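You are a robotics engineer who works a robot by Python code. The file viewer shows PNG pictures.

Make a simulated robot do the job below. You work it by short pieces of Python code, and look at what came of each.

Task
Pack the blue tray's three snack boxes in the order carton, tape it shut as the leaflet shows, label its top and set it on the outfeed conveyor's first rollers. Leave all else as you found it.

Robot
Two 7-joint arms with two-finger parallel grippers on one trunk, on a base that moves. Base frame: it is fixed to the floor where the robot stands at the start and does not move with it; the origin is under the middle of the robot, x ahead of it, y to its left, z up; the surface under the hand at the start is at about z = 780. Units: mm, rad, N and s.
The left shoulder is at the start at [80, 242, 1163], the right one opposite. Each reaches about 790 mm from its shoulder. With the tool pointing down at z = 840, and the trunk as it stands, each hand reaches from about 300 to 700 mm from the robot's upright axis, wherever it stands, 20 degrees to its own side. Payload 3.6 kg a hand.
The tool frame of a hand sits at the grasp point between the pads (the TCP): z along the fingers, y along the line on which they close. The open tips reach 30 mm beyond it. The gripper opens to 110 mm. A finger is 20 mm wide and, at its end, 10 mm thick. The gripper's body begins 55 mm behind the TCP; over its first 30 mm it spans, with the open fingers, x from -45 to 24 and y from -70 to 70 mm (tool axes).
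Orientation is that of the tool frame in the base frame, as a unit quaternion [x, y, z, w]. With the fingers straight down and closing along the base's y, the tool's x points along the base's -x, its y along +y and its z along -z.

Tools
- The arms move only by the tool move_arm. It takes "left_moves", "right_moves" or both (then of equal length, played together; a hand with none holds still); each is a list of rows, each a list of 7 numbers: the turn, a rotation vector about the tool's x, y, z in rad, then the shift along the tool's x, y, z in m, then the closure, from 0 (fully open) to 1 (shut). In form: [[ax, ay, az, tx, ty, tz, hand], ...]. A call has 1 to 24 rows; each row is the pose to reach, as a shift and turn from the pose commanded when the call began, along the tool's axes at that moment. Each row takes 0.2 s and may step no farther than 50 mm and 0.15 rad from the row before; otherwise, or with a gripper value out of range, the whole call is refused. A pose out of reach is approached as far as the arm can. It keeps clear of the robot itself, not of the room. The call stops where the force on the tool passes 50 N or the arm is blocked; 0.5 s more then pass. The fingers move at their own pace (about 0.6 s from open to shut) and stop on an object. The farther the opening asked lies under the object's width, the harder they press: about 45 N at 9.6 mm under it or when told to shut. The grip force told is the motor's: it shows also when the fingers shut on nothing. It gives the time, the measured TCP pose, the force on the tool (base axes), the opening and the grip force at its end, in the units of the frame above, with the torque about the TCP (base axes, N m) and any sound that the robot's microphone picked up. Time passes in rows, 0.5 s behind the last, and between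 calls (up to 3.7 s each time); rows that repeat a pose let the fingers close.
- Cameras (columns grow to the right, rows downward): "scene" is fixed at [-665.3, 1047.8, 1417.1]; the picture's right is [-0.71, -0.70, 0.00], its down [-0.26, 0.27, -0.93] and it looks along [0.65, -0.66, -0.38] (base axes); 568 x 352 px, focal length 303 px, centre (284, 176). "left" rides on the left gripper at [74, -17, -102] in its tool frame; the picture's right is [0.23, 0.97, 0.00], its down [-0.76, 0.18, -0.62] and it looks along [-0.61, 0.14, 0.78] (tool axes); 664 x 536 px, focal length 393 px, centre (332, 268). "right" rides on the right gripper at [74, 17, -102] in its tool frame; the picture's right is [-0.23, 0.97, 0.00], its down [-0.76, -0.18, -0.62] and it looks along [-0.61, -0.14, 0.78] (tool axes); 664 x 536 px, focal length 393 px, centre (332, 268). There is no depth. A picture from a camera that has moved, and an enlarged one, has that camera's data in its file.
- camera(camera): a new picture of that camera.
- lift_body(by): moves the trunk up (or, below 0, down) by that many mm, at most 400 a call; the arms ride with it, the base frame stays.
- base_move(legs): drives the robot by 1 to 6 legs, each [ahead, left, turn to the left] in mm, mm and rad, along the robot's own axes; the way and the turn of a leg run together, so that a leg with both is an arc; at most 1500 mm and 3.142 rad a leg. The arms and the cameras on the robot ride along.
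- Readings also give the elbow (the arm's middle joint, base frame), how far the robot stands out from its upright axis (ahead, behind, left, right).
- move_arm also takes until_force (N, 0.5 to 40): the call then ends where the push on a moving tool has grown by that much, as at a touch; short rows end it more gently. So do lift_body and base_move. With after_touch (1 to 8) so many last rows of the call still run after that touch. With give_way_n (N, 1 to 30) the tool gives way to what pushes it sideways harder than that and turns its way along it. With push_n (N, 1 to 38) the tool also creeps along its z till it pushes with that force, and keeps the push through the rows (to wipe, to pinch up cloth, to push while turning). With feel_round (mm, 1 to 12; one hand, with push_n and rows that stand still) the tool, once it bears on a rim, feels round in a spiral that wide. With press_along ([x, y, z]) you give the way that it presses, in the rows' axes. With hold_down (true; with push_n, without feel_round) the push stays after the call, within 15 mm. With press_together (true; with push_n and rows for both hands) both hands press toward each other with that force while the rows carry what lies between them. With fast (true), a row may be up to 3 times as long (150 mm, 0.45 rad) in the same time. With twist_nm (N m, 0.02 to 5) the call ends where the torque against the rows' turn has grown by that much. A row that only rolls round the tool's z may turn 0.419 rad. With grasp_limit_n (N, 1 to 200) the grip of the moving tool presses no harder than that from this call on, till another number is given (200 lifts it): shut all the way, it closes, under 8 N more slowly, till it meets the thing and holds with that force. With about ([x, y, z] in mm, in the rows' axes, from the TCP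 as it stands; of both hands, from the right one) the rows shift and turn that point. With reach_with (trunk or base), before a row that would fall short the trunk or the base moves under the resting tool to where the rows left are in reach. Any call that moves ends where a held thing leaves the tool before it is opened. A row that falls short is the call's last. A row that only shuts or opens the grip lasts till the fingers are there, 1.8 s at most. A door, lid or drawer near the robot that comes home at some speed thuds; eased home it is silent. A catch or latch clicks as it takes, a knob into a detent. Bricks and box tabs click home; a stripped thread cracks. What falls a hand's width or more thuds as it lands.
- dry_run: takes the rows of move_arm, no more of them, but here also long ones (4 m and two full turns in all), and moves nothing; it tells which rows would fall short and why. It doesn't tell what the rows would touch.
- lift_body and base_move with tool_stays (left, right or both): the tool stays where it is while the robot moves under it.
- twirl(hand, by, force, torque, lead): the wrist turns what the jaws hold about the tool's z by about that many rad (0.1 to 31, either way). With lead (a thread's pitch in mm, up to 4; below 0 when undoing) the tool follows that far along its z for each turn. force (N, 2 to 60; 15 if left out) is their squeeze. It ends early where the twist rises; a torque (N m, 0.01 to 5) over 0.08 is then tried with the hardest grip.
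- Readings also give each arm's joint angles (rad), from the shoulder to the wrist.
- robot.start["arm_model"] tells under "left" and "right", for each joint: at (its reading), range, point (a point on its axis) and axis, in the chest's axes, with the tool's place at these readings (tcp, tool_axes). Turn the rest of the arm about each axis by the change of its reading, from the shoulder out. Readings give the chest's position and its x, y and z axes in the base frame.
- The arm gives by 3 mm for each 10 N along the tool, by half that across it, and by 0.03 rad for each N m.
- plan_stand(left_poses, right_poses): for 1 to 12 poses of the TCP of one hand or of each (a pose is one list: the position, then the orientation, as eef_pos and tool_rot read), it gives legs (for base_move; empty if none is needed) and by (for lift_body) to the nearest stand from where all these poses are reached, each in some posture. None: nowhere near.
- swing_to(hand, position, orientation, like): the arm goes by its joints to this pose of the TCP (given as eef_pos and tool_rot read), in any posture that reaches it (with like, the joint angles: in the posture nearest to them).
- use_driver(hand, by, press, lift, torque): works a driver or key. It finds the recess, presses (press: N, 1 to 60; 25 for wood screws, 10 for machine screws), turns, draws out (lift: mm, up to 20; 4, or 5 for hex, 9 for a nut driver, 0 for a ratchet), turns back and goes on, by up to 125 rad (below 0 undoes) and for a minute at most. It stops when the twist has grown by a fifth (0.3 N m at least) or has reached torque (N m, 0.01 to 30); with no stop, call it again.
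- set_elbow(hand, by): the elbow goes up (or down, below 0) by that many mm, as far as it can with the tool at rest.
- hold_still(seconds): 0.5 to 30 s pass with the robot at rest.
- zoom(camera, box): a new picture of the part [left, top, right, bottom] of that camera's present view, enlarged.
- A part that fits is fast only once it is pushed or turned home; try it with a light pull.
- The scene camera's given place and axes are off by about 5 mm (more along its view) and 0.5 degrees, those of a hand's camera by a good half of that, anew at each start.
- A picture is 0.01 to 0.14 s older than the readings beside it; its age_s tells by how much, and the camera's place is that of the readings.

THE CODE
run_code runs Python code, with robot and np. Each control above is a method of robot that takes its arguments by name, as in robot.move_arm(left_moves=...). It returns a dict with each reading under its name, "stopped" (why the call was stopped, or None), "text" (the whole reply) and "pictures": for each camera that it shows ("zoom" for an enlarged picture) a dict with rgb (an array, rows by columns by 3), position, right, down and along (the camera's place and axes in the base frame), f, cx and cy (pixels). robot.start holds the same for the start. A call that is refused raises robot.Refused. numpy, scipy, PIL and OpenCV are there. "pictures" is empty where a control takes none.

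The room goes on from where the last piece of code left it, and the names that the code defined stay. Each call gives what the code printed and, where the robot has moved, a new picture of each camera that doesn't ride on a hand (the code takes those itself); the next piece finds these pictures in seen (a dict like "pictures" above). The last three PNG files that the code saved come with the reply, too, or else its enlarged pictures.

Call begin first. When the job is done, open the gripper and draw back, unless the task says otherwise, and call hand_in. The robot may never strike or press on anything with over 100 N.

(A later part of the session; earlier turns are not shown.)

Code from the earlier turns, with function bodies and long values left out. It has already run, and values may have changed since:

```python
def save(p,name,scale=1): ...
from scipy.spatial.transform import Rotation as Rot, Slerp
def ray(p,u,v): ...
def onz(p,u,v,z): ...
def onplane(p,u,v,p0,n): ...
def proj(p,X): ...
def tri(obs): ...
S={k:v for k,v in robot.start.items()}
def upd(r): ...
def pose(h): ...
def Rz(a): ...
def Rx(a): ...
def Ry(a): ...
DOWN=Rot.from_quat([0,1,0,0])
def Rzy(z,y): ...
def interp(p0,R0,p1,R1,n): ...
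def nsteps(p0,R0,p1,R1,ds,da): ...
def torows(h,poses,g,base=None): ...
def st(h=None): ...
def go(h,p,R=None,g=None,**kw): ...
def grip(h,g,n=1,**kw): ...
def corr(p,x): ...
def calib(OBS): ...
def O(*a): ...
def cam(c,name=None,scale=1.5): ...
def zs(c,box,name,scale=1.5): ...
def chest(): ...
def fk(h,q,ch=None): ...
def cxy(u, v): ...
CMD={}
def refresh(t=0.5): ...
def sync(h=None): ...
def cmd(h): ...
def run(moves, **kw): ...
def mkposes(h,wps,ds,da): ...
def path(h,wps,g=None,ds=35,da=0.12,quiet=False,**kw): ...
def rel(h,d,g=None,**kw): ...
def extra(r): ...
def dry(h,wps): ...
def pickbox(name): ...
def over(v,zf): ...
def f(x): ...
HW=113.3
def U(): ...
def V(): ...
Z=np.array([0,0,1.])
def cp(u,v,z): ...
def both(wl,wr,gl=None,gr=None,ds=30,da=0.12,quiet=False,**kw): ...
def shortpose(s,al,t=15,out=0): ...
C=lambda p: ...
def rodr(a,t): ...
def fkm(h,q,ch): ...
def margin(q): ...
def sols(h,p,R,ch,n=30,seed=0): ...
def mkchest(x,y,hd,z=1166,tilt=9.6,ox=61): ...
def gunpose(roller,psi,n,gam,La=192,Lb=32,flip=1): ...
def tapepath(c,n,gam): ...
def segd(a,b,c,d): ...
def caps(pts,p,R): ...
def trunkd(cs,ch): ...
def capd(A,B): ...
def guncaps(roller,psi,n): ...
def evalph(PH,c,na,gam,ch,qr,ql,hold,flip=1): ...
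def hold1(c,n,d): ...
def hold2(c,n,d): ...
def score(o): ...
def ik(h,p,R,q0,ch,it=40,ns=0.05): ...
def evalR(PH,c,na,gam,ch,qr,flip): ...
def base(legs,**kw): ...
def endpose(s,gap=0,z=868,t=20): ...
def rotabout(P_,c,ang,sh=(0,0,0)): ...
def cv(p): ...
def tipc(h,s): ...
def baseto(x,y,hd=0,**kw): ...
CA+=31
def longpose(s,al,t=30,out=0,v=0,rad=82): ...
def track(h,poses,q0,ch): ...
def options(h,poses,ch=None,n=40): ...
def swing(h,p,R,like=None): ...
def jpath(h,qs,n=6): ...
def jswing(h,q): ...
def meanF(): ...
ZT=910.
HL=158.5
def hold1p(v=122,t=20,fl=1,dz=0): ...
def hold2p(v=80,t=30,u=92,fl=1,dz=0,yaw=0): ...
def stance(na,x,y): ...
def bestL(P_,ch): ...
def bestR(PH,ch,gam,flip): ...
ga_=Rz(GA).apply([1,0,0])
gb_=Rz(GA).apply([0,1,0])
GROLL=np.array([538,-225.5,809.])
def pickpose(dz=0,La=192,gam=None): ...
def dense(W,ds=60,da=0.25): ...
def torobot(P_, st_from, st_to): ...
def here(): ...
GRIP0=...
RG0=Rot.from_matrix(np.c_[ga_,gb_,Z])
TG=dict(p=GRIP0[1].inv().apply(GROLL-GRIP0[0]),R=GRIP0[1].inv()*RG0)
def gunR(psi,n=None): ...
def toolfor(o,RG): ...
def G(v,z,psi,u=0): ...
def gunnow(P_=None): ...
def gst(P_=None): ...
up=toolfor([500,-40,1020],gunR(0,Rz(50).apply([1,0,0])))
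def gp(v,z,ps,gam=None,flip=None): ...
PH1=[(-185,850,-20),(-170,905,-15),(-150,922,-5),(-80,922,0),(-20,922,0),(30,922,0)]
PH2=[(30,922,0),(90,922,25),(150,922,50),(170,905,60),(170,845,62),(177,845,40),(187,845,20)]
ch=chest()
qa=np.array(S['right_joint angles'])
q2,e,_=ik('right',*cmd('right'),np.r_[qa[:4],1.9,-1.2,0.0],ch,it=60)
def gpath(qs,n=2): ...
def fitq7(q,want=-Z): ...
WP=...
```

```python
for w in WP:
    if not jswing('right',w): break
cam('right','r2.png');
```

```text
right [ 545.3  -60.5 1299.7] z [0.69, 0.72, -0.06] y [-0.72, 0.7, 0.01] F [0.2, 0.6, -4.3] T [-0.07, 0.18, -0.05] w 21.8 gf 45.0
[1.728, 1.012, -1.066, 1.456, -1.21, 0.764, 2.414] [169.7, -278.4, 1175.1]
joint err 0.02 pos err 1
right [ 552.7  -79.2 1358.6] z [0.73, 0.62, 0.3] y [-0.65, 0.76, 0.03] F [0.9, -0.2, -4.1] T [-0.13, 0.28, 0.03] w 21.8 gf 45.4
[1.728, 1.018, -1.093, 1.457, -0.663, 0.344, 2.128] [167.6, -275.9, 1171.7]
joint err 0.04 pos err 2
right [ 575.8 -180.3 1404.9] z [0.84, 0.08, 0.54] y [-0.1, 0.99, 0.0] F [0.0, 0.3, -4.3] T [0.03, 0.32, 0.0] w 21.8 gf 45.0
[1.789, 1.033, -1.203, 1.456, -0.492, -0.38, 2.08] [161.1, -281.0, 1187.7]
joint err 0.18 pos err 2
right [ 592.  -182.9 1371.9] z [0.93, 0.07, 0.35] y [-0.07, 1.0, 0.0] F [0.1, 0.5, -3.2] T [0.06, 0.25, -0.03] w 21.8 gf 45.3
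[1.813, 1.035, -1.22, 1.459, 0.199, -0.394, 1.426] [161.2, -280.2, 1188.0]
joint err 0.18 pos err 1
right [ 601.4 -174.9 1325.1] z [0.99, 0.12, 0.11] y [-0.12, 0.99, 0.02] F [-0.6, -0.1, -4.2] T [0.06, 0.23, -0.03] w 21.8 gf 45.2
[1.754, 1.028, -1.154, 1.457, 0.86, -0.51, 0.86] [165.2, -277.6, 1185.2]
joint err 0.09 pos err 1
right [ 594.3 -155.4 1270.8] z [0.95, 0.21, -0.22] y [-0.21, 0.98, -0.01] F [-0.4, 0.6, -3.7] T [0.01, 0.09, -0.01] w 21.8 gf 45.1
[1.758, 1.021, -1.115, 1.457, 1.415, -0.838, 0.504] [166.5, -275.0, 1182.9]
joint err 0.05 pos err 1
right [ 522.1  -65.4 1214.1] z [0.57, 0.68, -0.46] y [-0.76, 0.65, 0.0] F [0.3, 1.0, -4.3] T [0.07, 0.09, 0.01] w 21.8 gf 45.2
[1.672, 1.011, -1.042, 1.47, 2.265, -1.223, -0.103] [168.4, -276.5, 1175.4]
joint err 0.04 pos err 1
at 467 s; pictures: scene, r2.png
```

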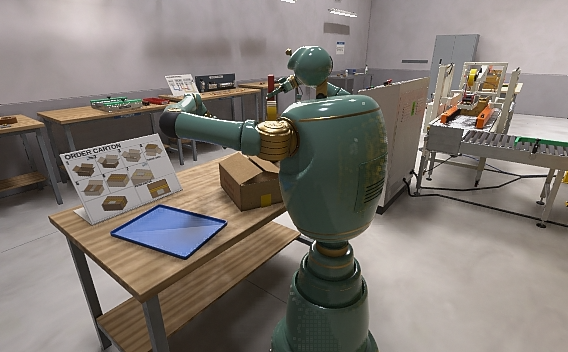

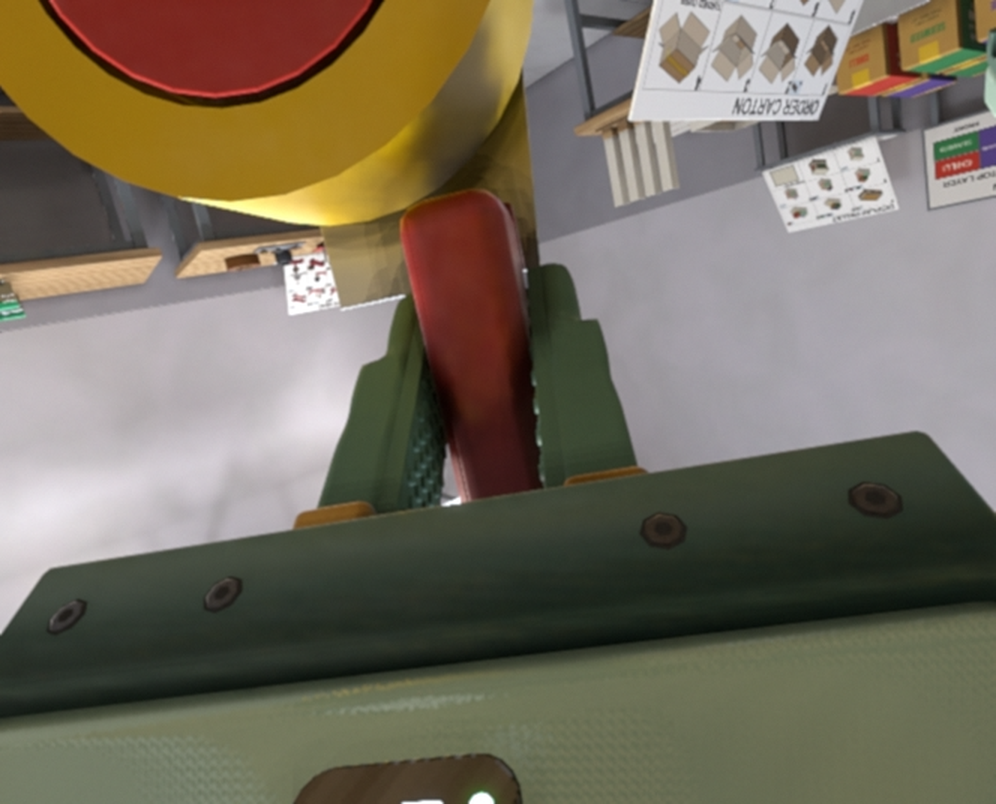

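```python
ST1=stance(50,520,-40);ST2=stance(64,735,10);print(ST1,ST2)
r=go('left',cmd('left')[0]+[-20,80,30],None)
baseto(*ST2)
st()
r=go('right',*G(30,1020,0),ds=25,da=0.08)
print(S['right_joint angles'],S['right_elbow'])
dry('right',[G(*w) for w in PH2])
hp=hold2p(v=110,t=35,yaw=25)
dry('left',[(hp[0]+[0,0,80],hp[1]),hp]);
```

```text
(np.float64(-117.88162800290314), np.float64(54.34081879418511), 22.049999999999997) (np.float64(-347.2566898061727), np.float64(99.65383307152426), 8.049999999999997)
left [ 402.6  427.5 1094.1] z [-0.15, -0.48, -0.87] y [0.95, -0.3, 0.0] F [0.2, 0.1, -0.4] T [0.0, 0.0, -0.04] w 71.8 gf 0.1
base [-353.9, 96.5, 0.145]
left [ 120.4  376.  1092.7] z [-0.09, -0.49, -0.87] y [0.98, -0.17, -0.0] F [-0.1, 0.8, 0.7] T [0.03, -0.03, -0.01] w 71.8 gf 0.1
right [ 302.8  -97.8 1213.9] z [0.48, 0.74, -0.47] y [-0.84, 0.54, 0.01] F [0.0, 0.3, -5.1] T [0.02, 0.08, 0.03] w 21.8 gf 44.8
  > right hand out of reach, approached as far as the arm can: row 13 (row 13: the arm is stretched; short by 15.0 mm and 0.017 rad)
right [ 378.6  188.7 1219.4] z [0.28, 0.84, -0.47] y [-0.95, 0.32, 0.0] F [-0.2, -0.4, -4.8] T [-0.02, 0.08, 0.0] w 21.8 gf 44.8
[1.892, -0.03, -0.981, 0.264, 2.232, -1.337, -0.524] [52.3, -58.5, 1239.0]
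every row is in reach
left hand would fall short: row 1, 2 (row 1: the arm is stretched; short by 4.0 mm and 0.0 rad; the last pose is in reach with the trunk moved by -150.0 mm; with reach_with the robot looks for a place from which the rows are in reach)
at 476 s; pictures: scene
```

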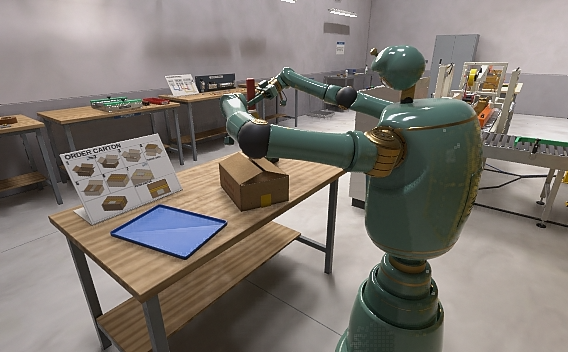

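```python
r=go('right',*G(90,1020,15),ds=25,da=0.08)
ST2=(-326,102,8.0)
baseto(*ST2,tool_stays='right')
dry('right',[G(*w) for w in PH2])
hp=hold2p(v=115,t=35,yaw=30)
dry('left',[(hp[0]+[0,0,60],hp[1]),hp]);
r=path('right',[G(150,1000,50),G(205,940,60),G(205,850,62)],ds=20,da=0.07)
print(S['right_joint angles'],S['right_elbow'],gst())
sync()
zg=zs('scene',[215,120,335,230],'z1.png',2)
o,RG=gunnow()
for nm,x in dict(rollerL=[0,0,-26],rollerR=[0,0,26],bladeL=[-10.5,25.1,-25],bladeR=[-10.5,25.1,25]).items(): print(nm,proj(zg,o+RG.apply(x))*2)
```

```text
right [ 271.7  239.7 1224.3] z [0.39, 0.81, -0.45] y [-0.92, 0.3, -0.26] F [0.3, 0.1, -4.3] T [0.03, 0.15, -0.01] w 21.8 gf 44.9
base [-322.6, 105.8, 0.138]
every row is in reach
every row is in reach
  > right hand out of reach, approached as far as the arm can: row 16 (row 16: the arm would meet the robot's body; short by 8.0 mm and 0.017 rad)
right [  38.2  313.8 1074.6] z [0.66, 0.72, -0.24] y [-0.49, 0.16, -0.86] F [0.1, 0.1, -4.4] T [0.08, 0.32, -0.01] w 21.8 gf 45.0
[1.642, -0.007, -1.707, 2.159, 0.637, -1.77, 1.08] [84.3, -54.4, 1142.1] (array([ -1.8, 200.9, 942.5]), np.float64(59.1), array([0.2, 0.1]))
rollerL [503.1 366.4]
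rollerR [576.6 352.2]
bladeL [500.9 324.7]
bladeR [572.1 311.7]
at 487 s; pictures: scene, z1.png
```

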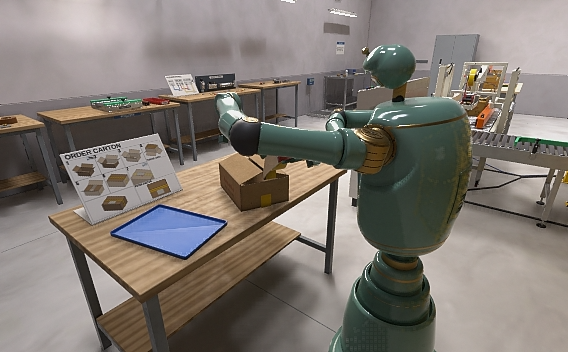

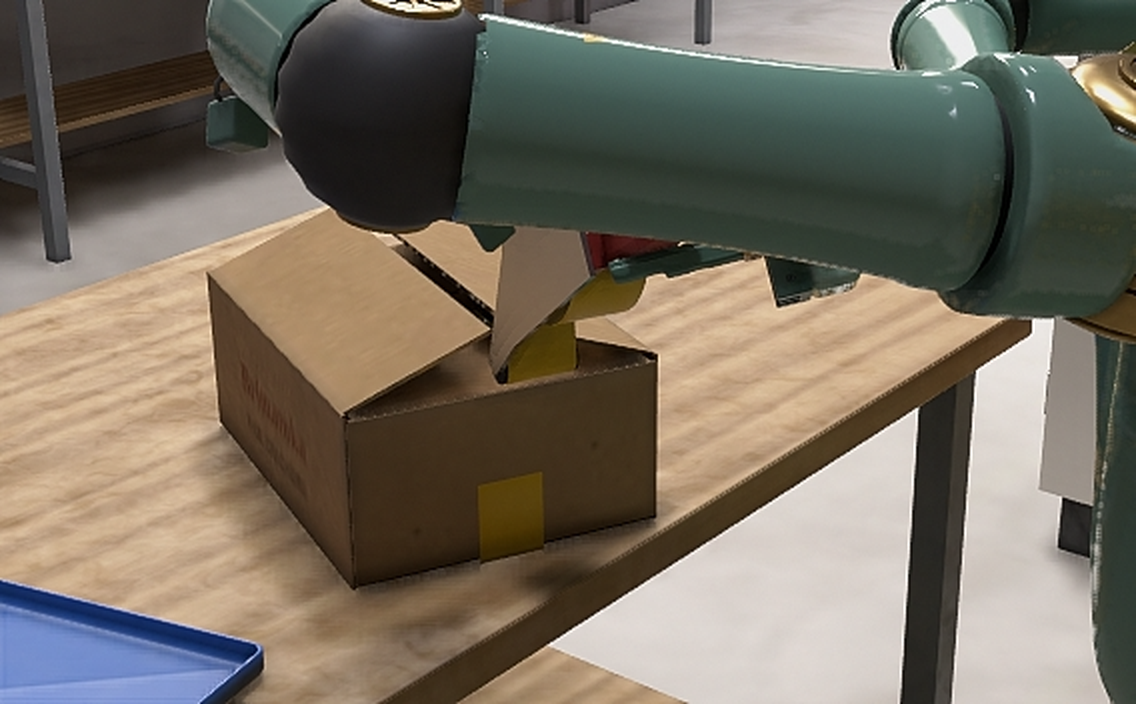

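```python
def gcaps(P_):
    o,RG=gunnow(P_);f=lambda *x:o+RG.apply(x)
    return [(f(0,0,0),f(-103,60,0),32),(f(-128,60,0),f(-78,60,0),40),(f(-103,35,0),f(-103,85,0),40),(f(-165,32,0),f(-292,32,0),20)]
def armcaps(h):
    p,T,pts,_=fkm(h,np.array(S[h+'_joint angles']),chest());return caps(pts,p,Rot.from_matrix(T))
def clear(poses):
    CL=armcaps('left');q=np.array(S['right_joint angles']);out=[]
    for P_ in poses:
        q,e,pts=ik('right',*P_,q,chest(),it=20);out.append((round(capd(caps(pts,*P_),CL)),round(capd(gcaps(P_),CL)),round(trunkd(gcaps(P_),chest()))))
    print('arm-arm, gun-left, gun-trunk',out)
r=path('right',[G(185,990,45)],ds=20,da=0.07)
r=go('left',hp[0]+[0,0,60],hp[1],ds=25,da=0.1)
r=go('left',hp[0]+[0,0,30],hp[1],ds=25,da=0.1)
print(S['left_joint angles'],S['left_elbow'])
clear([G(*w) for w in PH2])
dry('right',[G(*w) for w in PH2[::-1][:0]+[(150,922,50),(170,905,60),(170,845,62),(177,845,40),(187,845,20),(200,830,20)]])
zg=zs('scene',[215,120,335,230],'z1.png',2);kk=cam('left','l1.png')
```

```text
right [  89.5  300.4 1156.6] z [0.59, 0.74, -0.33] y [-0.67, 0.22, -0.71] F [0.5, -1.0, -4.6] T [0.07, 0.28, -0.01] w 21.8 gf 44.9
left [ 294.9  352.1 1000.3] z [0.11, -0.56, -0.82] y [0.98, 0.21, -0.0] F [-0.7, 0.0, 0.0] T [-0.02, -0.02, 0.01] w 71.8 gf 0.0
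left [294.7 351.2 970.2] z [0.12, -0.56, -0.82] y [0.98, 0.21, -0.0] F [0.1, -0.7, 0.5] T [0.0, 0.05, -0.01] w 71.8 gf 0.1
[1.653, 0.487, -1.587, 0.904, -1.443, 1.456, 1.52] [-9.4, 511.6, 1151.1]
arm-arm, gun-left, gun-trunk [(146, 80, 513), (79, 47, 346), (85, 44, 219), (112, 48, 189), (130, 67, 196), (83, 54, 236), (57, 39, 295)]
every row is in reach
at 494 s; pictures: scene, z1.png, l1.png
```

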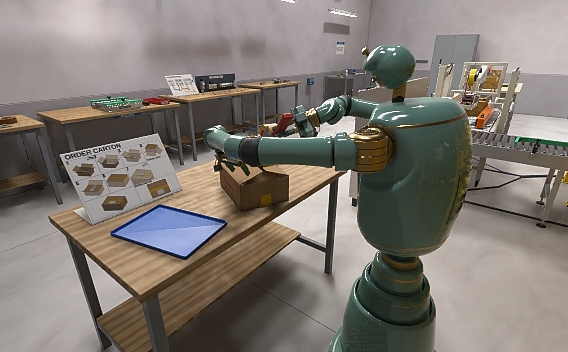

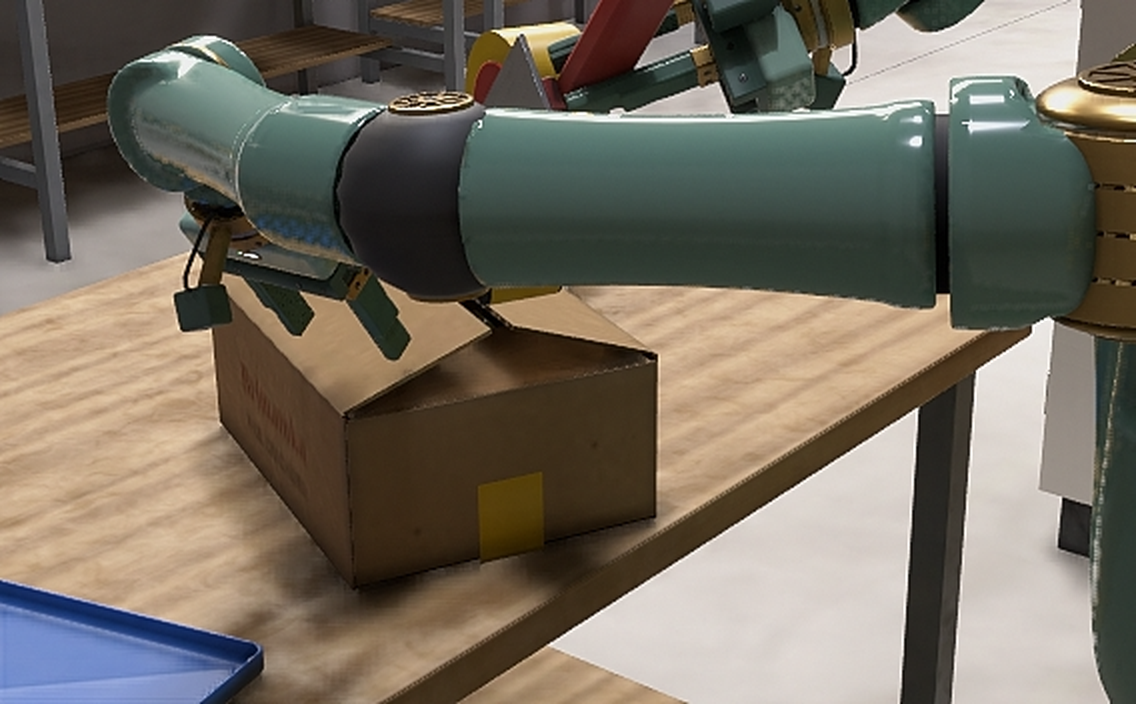

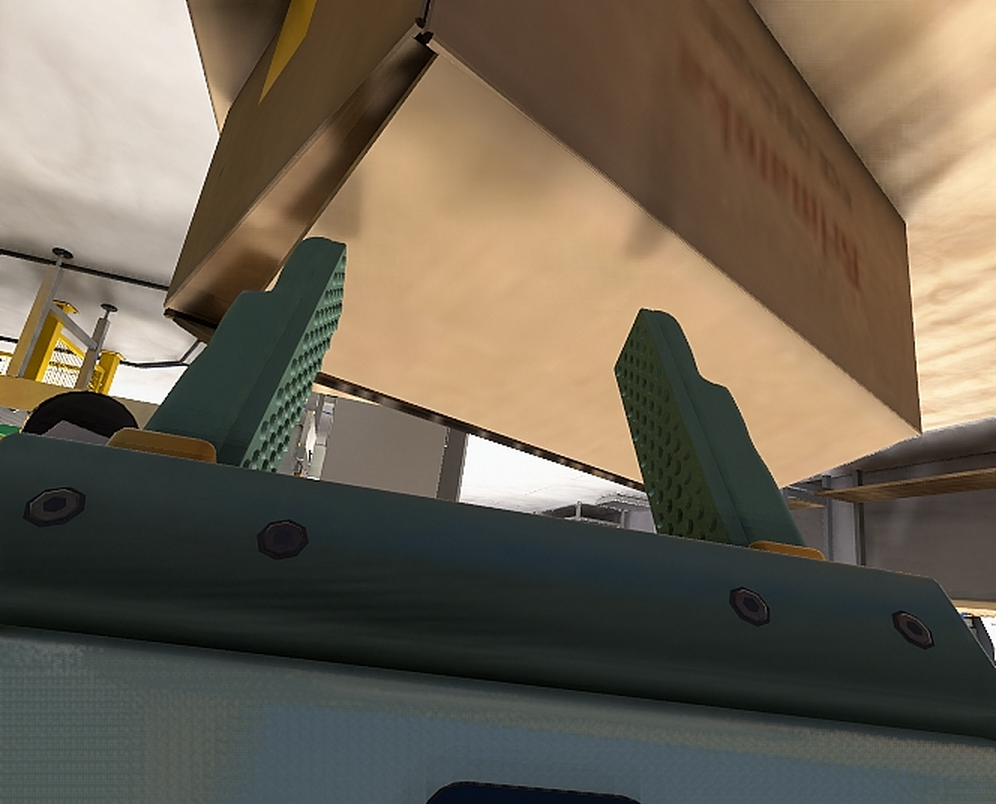

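```python
r=go('left',hp[0]+[-40,120,130],hp[1])
r=path('right',[G(130,1020,25),G(90,1020,10)],ds=20,da=0.07)
baseto(*ST1)
st();print(gst())
r=path('right',[G(-200,1020,-10)],ds=20,da=0.07)
print(S['right_joint angles'],S['right_elbow'],gst())
dry('right',[G(-200,850,-20)]+[G(*w) for w in PH1])
print(S['left_joint angles'])
```

```text
left [ 255.3  470.8 1071.3] z [0.12, -0.56, -0.82] y [0.98, 0.21, -0.0] F [-0.3, 0.0, -0.8] T [-0.01, -0.02, -0.02] w 71.8 gf 0.1
right [ 288.6  234.5 1224.3] z [0.36, 0.82, -0.45] y [-0.93, 0.31, -0.18] F [-0.3, 0.4, -3.9] T [0.01, 0.16, 0.04] w 21.8 gf 45.0
base [-121.6, 52.9, 0.382]
left [ 354.2  549.5 1071.5] z [0.25, -0.52, -0.82] y [0.9, 0.44, -0.0] F [-0.2, 0.3, 0.5] T [0.01, -0.06, -0.05] w 71.8 gf 0.1
right [ 445.   328.5 1224.2] z [0.15, 0.88, -0.45] y [-0.98, 0.07, -0.17] F [-0.2, -0.2, -3.6] T [-0.03, 0.14, 0.01] w 21.8 gf 44.5
(array([ 139.4,  -27.2, 1020.9]), np.float64(9.9), array([-13.8,  -0.3]))
right [ 631.4  122.9 1213.5] z [0.2, 0.87, -0.46] y [-0.94, 0.3, 0.17] F [-0.3, -0.1, -4.1] T [-0.02, 0.0, -0.02] w 21.8 gf 45.5
[1.754, 0.525, -1.009, 0.799, 2.293, -1.375, -0.187] [350.6, -167.6, 1198.7] (array([  -0.5, -200.4, 1021.6]), np.float64(-9.7), array([-0.2,  0.1]))
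right hand would fall short: row 1 (row 1: the arm is stretched; short by 9.0 mm and 0.0 rad; another posture of the arm reaches the last pose; with reach_with the robot looks for a place from which the rows are in reach)
[1.859, 0.719, -1.635, 0.925, -1.471, 1.78, 1.293]
at 509 s; pictures: scene
```

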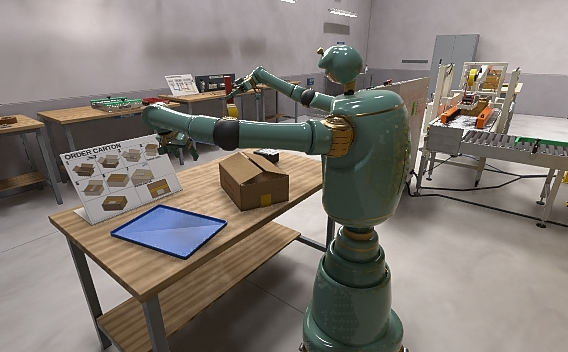

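```python
baseto(-100,55,23,tool_stays='right')
dry('right',[G(-195,850,-20)]+[G(*w) for w in PH1])
pl0=np.array([330,480,1080.])
# tool x azimuth from 100 deg down to -198 deg
Rv=lambda az:Rz(az-180)*DOWN
r=path('left',[(pl0,Rv(90)),(pl0,Rv(0)),(pl0,Rv(-90)),(pl0+[-20,-80,0],Rv(-170))],g=0.3,da=0.14)
print(S['left_joint angles'],S['left_elbow'])
for t in (25,32,38):
    h1_=hold1p(t=t);dry('left',[(h1_[0]+[0,0,90],h1_[1]),h1_])
```

```text
base [-94.5, 54.1, 0.401]
every row is in reach
left [ 310.8  399.  1079.1] z [-0.0, 0.0, -1.0] y [-0.18, 0.98, 0.0] F [-0.1, -0.5, 0.4] T [0.0, -0.03, 0.03] w 76.6 gf 0.1
[2.234, 0.555, -1.974, 1.648, -1.682, 1.719, -2.913] [52.5, 532.5, 1297.5]
every row is in reach
every row is in reach
every row is in reach
at 522 s; pictures: scene
```

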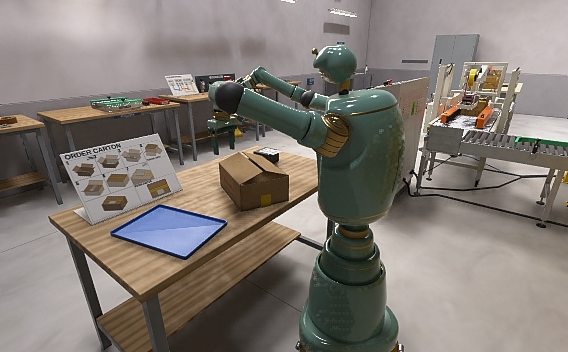

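```python
h1_=hold1p(v=120,t=36)
r=go('left',h1_[0]+[0,0,100],h1_[1],g=0.3)
print(S['left_joint angles'],S['left_elbow'])
r=path('right',[G(-195,985,-12)],ds=20,da=0.07)
sync()
kk=cam('left','l1.png')
o,RG=gunnow();print(gst())
for nm,x in dict(rollerL=[0,0,-26],rollerR=[0,0,26]).items(): print(nm,proj(kk,o+RG.apply(x))*1.5)
print(proj(kk,[cp(-HW,-HL,ZT),cp(HW,-HL,ZT)])*1.5)
```

```text
left [ 248.9  252.3 1039.5] z [0.56, -0.18, -0.81] y [0.31, 0.95, 0.0] F [-0.7, 0.5, 0.3] T [0.01, -0.03, 0.01] w 76.6 gf 0.0
[2.138, 0.623, -1.883, 2.433, -2.358, 1.197, -2.183] [47.6, 551.3, 1269.5]
right [ 634.   123.8 1173. ] z [0.18, 0.87, -0.45] y [-0.93, 0.3, 0.21] F [0.0, -1.2, -4.5] T [-0.04, -0.01, 0.02] w 21.8 gf 45.4
(array([   2.3, -195.4,  984. ]), np.float64(-11.9), array([ 0.1, -0.1]))
rollerL [460.5 441.8]
rollerR [394.  429.8]
[[290.2 298.4]
 [589.2 359.4]]
at 527 s; pictures: scene, l1.png
```

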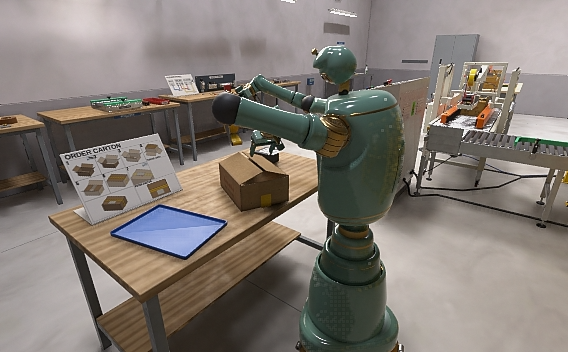

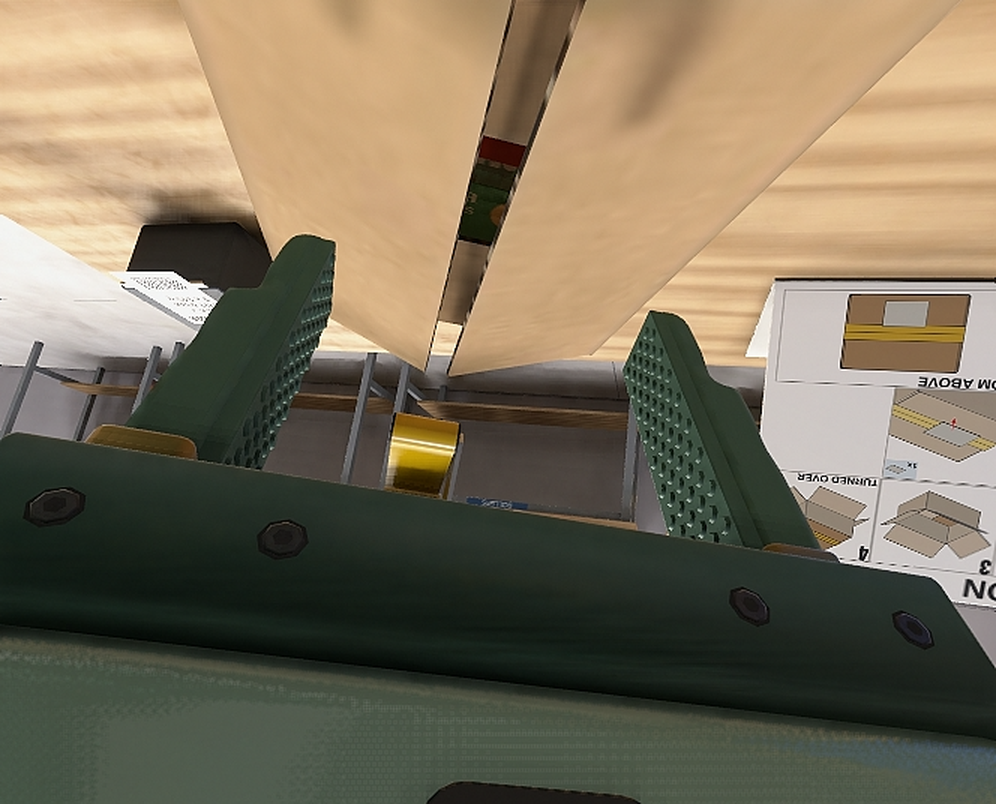

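```python
zr=zs('left',[245,235,325,300],'z1.png')
for nm,x in dict(rollerL=[12,0,-26],rollerR=[12,0,26],tapeL=[12,0,-24],tapeR=[12,0,24]).items(): print(nm,proj(zr,o+RG.apply(x))*1.5)
r=go('left',h1_[0]+[0,0,45],h1_[1],quiet=True)
sync()
r=go('left',h1_[0]+[0,0,4],h1_[1],ds=6,until_force=18)
for i in range(8):
    fl,fr=meanF();print(pose('left')[0],fl)
    if fl[2]>19: break
    r=rel('left',[0,0,-1.5],quiet=True)
kk=cam('left','l1.png')
zg=zs('scene',[205,120,325,230],'z2.png',2)
```

```text
rollerL [793.2 611.4]
rollerR [246.  510.5]
tapeL [772.4 607.6]
tapeR [267.4 514.5]
left [247.7 255.8 944.3] z [0.56, -0.19, -0.8] y [0.31, 0.95, -0.0] F [1.2, -0.8, 5.0] T [-0.01, -0.05, 0.02] w 76.5 gf 0.0
[247.7 255.9 944.3] [ 0.2 -1.4  4.7]
[247.1 254.4 942.9] [-1.3  0.2  5.2]
[247.7 256.2 941.4] [ 0.4 -1.2  5.3]
[247.5 255.7 940.9] [ 0.2 -1.4  5.6]
[246.9 256.5 939.8] [-1.3  0.7  7.8]
[246.8 256.5 939.7] [-1.6  1.4 13.3]
[246.7 256.5 939.6] [-1.4  1.4 15.3]
[246.6 256.5 939.5] [ 0.3 -0.1 17.2]
at 547 s; pictures: scene, z1.png, l1.png, z2.png
```

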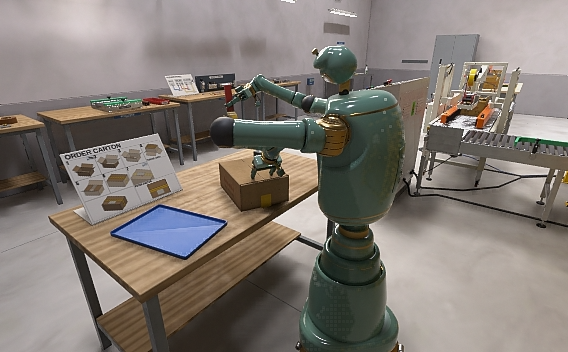

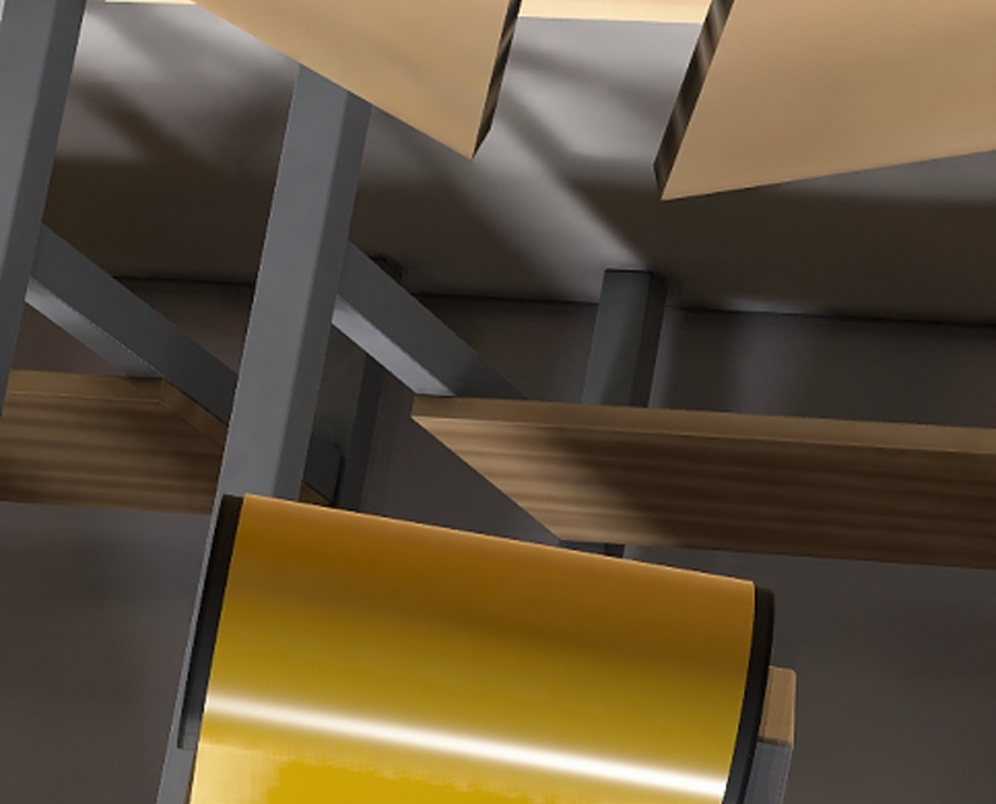

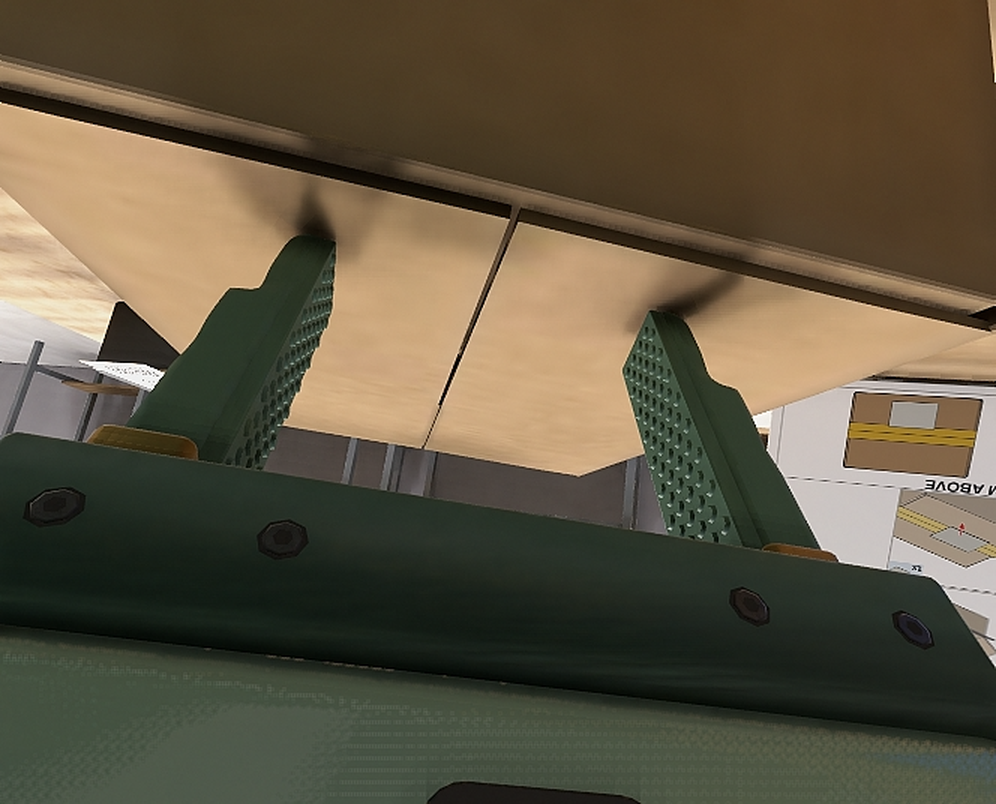

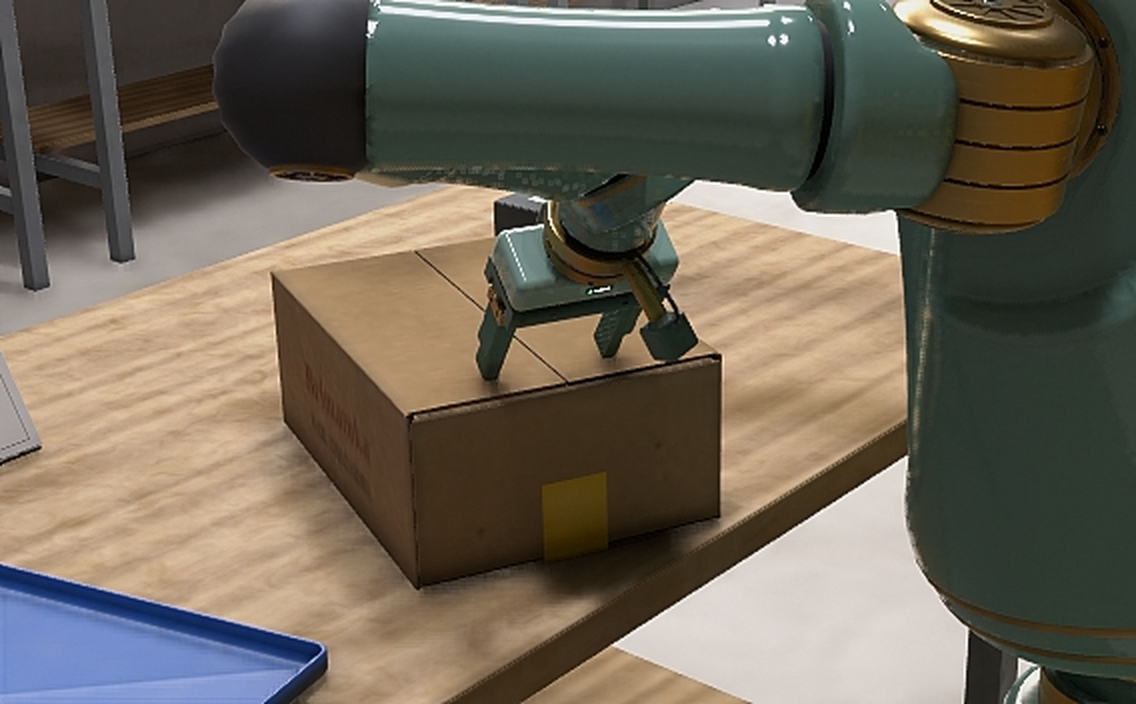

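```python
print([cv(onz(kk,u/1.5,v/1.5,ZT)) for u,v in [(516,222),(424,447)]])
TG['p']=TG['p']+TG['R'].apply([1.0,0,1.0])
GW=np.array([0,0,-4.27])
def gF(t=1.0):
    r=refresh(t);f=Rz(-CA).apply(np.array(r['right_mean force'])-GW);fl=Rz(-CA).apply(r['left_mean force'])
    return f,fl
def rep(t=1.0):
    f,fl=gF(t);g=gst();c=gst(cmd('right'))
    print('cmd',c[0],c[1],'meas',g[0],g[1],g[2],'F',f,'FL',fl,'w',S['right_grip_width']);return f
def sync_r(): refresh();CMD['right']=pose('right')
r=path('right',[G(-195,900,-15),G(-192,853,-17)],ds=15,da=0.07)
rep()
r=path('right',[G(-178,853,-17)],ds=3,until_force=3,quiet=True)
f=rep()
v=-178
while f[1]>-1.5 and v<-166 and not r['bad']:
    v+=2;r=path('right',[G(v,853,-17)],quiet=True);f=rep()
cam('right','r2.png');
```

```text
[array([ -0.2, 157.8, 910. ]), array([  -1.5, -127. ,  910. ])]
right [ 646.6  118.8 1035.2] z [0.15, 0.88, -0.44] y [-0.91, 0.3, 0.29] F [0.2, 0.7, -4.9] T [0.02, -0.02, 0.03] w 21.8 gf 44.8
cmd [  -0. -192.  853.] -17.0 meas [   0.5 -192.8  852.2] -16.8 [ 0.3 -0.1] F [-0.  -0.2  0. ] FL [-0.1  0.5 21.5] w 21.8
cmd [   0. -178.  853.] -17.0 meas [   0.5 -178.6  853.2] -16.8 [ 0.3 -0.1] F [ 0.3 -0.1  0.4] FL [ 0.1  0.3 21.5] w 21.8
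cmd [   0. -176.  853.] -17.0 meas [   0.  -175.2  853.1] -16.7 [ 0.4 -0.2] F [-0.1 -0.1  0.2] FL [ 0.1  0.3 21.4] w 21.8
cmd [  -0. -174.  853.] -17.0 meas [   0.5 -174.6  853.4] -16.9 [ 0.1 -0.2] F [ 0.  -0.1  0.3] FL [ 0.   0.5 21.6] w 21.8
cmd [   0. -172.  853.] -17.0 meas [  -0.3 -172.5  854.4] -16.9 [ 0.1 -0.2] F [ 0.3 -0.3  0. ] FL [ 0.1  0.1 21.3] w 21.8
cmd [  -0. -170.  853.] -17.0 meas [   0.  -169.7  852.8] -16.9 [ 0.1 -0.2] F [-0.2  0.2 -0.1] FL [ 0.2  0.4 21.5] w 21.8
cmd [   0. -168.  853.] -17.0 meas [   0.4 -169.9  852.8] -16.7 [ 0.1 -0.4] F [-0.2 -0.6  0.3] FL [ 0.   0.5 21.5] w 21.8
cmd [   0. -166.  853.] -17.0 meas [  -0.2 -169.3  852.3] -16.4 [0. 0.] F [-0.3 -3.   0.4] FL [ 0.4  1.1 21.6] w 21.8
at 565 s; pictures: scene, r2.png
```

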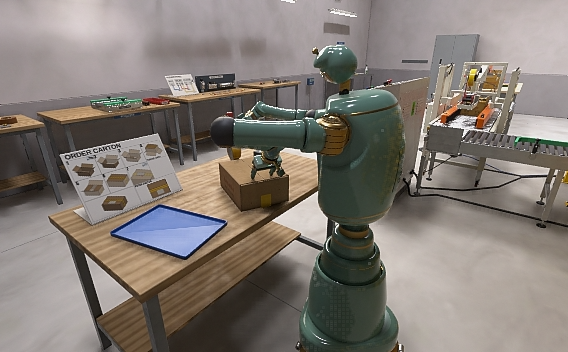

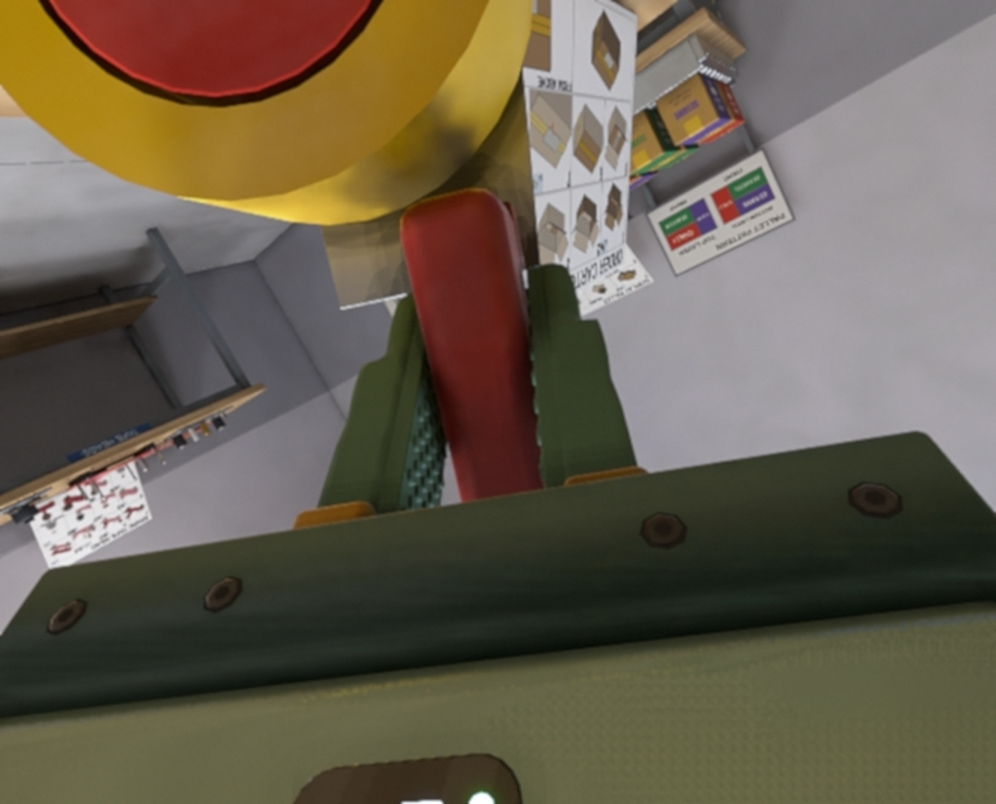

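```python
while f[1]>-6.5 and v<-156:
    v+=2;r=path('right',[G(v,853,-17)],quiet=True);f=rep()
refresh(1.5)
ra=cam('right','r1.png')
for z in (857,862,868):
    r=path('right',[G(v,z,-17)],quiet=True,ds=2);f=rep()
rb=cam('right','r2.png');
```

```text
> heard: rip
cmd [   0. -164.  853.] -17.0 meas [   0.1 -167.9  853. ] -16.1 [ 0.3 -0.1] F [-0.2 -4.   0.2] FL [ 0.4  1.2 22. ] w 21.8
cmd [   0. -162.  853.] -17.0 meas [  -0.1 -168.7  851. ] -15.7 [ 0.3 -0.1] F [ 0.6 -4.7  0.7] FL [ 0.4  1.2 22.4] w 21.8
cmd [  -0. -160.  853.] -17.0 meas [   1.1 -168.3  851.3] -15.2 [ 0.4 -0.3] F [ 0.4 -6.2  0.4] FL [ 0.2  1.5 22.4] w 21.8
cmd [   0. -158.  853.] -17.0 meas [   0.2 -167.8  850.2] -15.0 [ 0.2 -0.1] F [-0.1 -7.5  0.7] FL [ 0.1  1.4 22.2] w 21.8
cmd [   0. -158.  857.] -17.0 meas [  -1.  -165.5  855.3] -15.0 [0.3 0.1] F [-0.2 -6.6 -0.6] FL [ 0.2  1.5 22.1] w 21.8
cmd [   0. -158.  862.] -17.0 meas [  -0.7 -166.9  858.7] -14.9 [ 0.2 -0.1] F [-0.3 -6.8 -0.5] FL [ 0.2  1.6 22.2] w 21.8
cmd [   0. -158.  868.] -17.0 meas [  -1.3 -167.   865.1] -15.1 [0.1 0. ] F [ 0.2 -7.  -0.7] FL [ 0.1  2.  22.6] w 21.8
at 582 s; pictures: scene, r1.png, r2.png
```

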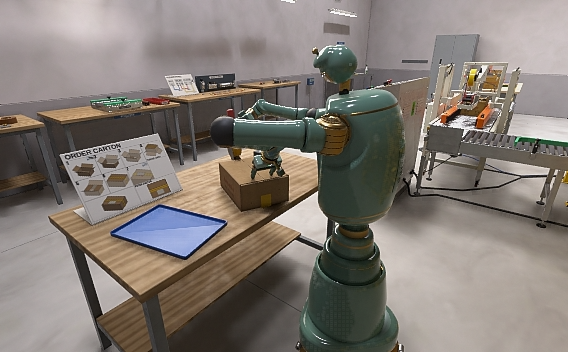

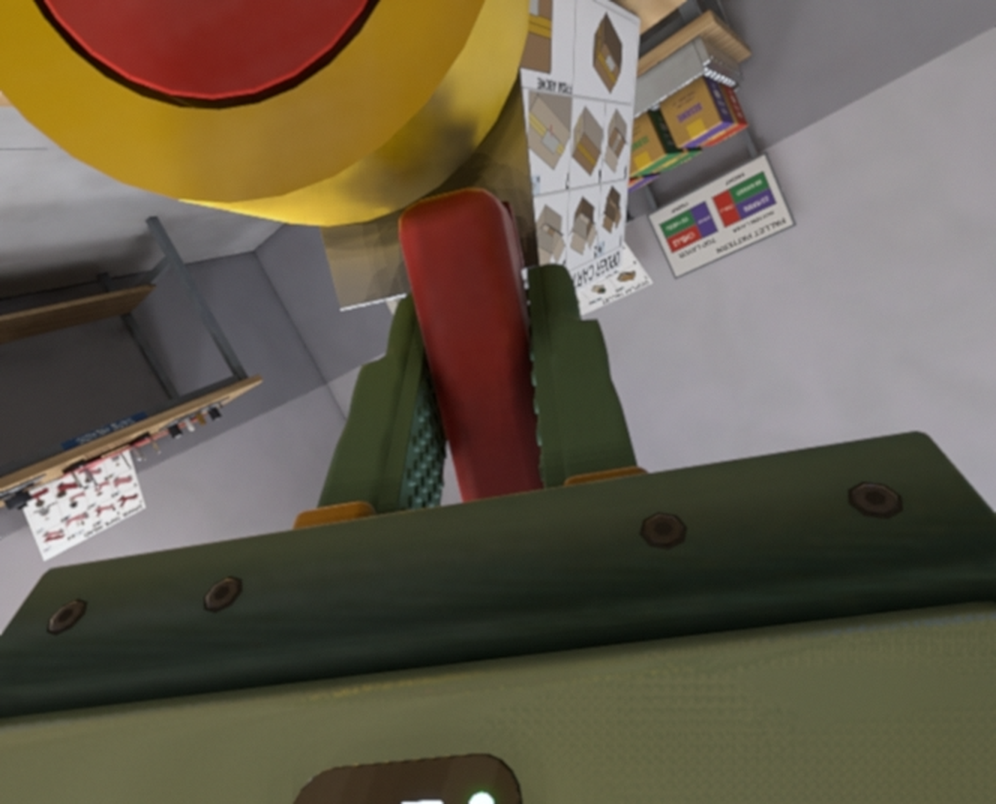

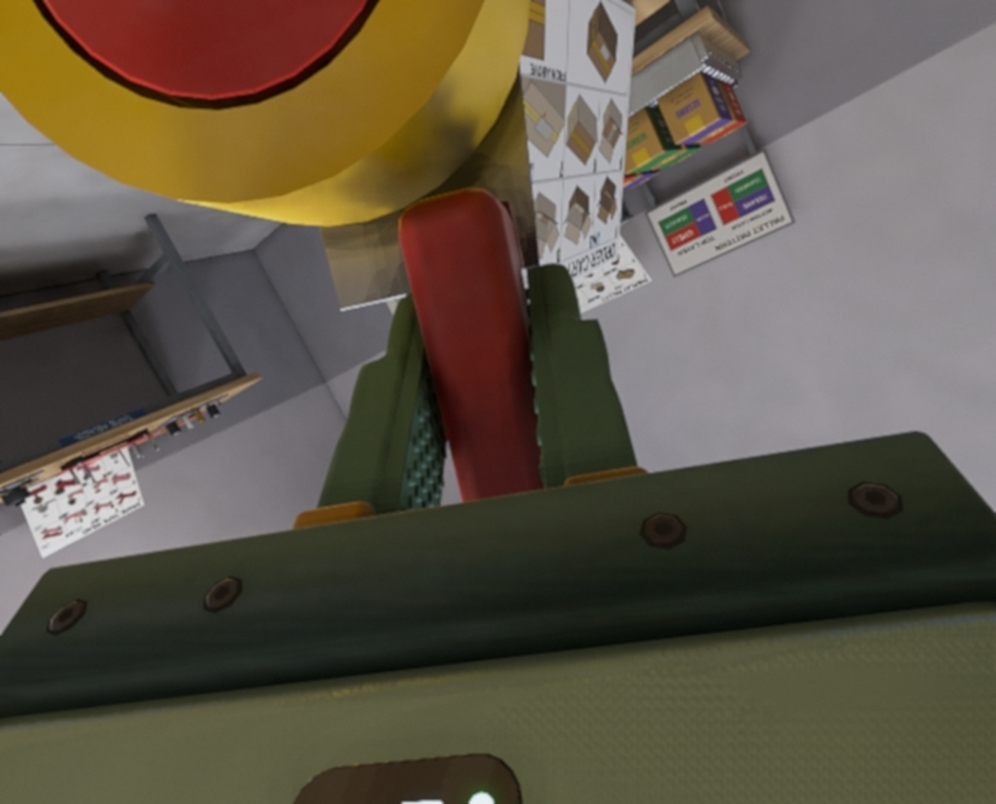

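```python
def Cmat(psi):
    a=np.radians(psi-9);l=np.array([np.cos(a),-np.sin(a)])
    return 1.45*np.outer(l,l)+0.3*np.eye(2)
def press(cv_,cz,psi,beta,N,drag=0.7):
    b=np.radians(beta);n=np.array([-np.cos(b),np.sin(b)]);t=np.array([np.sin(b),np.cos(b)])
    c=np.array([cv_,cz])-Cmat(psi)@(N*n-drag*t)
    return G(c[0],c[1],psi)
for z in (875,885,895,902):
    r=path('right',[press(-169.5,z,-17,0,6.5)],quiet=True,ds=3);f=rep()
for be in (10,25,40):
    b=np.radians(be)
    r=path('right',[press(-157.5-12*np.cos(b),907+13*np.sin(b),-17,be,6)],quiet=True,ds=2);f=rep()
kk=zs('left',[220,260,360,373],'l1.png')
zg=zs('scene',[215,130,275,175],'z2.png',2)
```

```text
> heard: rip
cmd [   0.  -159.5  879.1] -17.0 meas [  -0.  -168.1  876.2] -15.2 [ 0.2 -0.1] F [-0.4 -5.3 -0.2] FL [ 0.   1.6 22.4] w 21.8
cmd [   0.  -159.5  889.1] -17.0 meas [  -0.1 -166.9  886.5] -15.3 [ 0.3 -0. ] F [-0.3 -5.4 -0.4] FL [ 0.2  1.6 22.4] w 21.8
  > heard: rip
cmd [   0.  -159.5  899.1] -17.0 meas [  -0.5 -167.4  896.5] -15.3 [ 0.3 -0. ] F [-0.3 -5.9 -0.3] FL [ 0.3  1.8 22.2] w 21.8
cmd [   0.  -159.5  906.1] -17.0 meas [  -0.1 -166.8  904.9] -15.3 [ 0.4 -0. ] F [-0.1 -6.1  0.5] FL [ 0.4  1.5 22.1] w 21.8
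  > heard: rip
cmd [   0.  -160.6  912.5] -17.0 meas [  -0.8 -164.4  914.4] -16.6 [ 0.3 -0.3] F [ 0.3 -3.9  3.2] FL [ 0.7  0.9 22.1] w 21.8
cmd [   0.  -161.   914.7] -17.0 meas [   0.8 -160.6  916. ] -17.3 [ 0.4 -0.3] F [ 0.2 -1.4  2.7] FL [ 0.7  0.3 21.8] w 21.8
cmd [   0.  -161.2  916.3] -17.0 meas [   0.4 -159.8  917.8] -17.4 [0.3 0. ] F [ 0.4 -0.1  0.4] FL [ 0.3  0.2 22. ] w 21.8
at 598 s; pictures: scene, l1.png, z2.png
```

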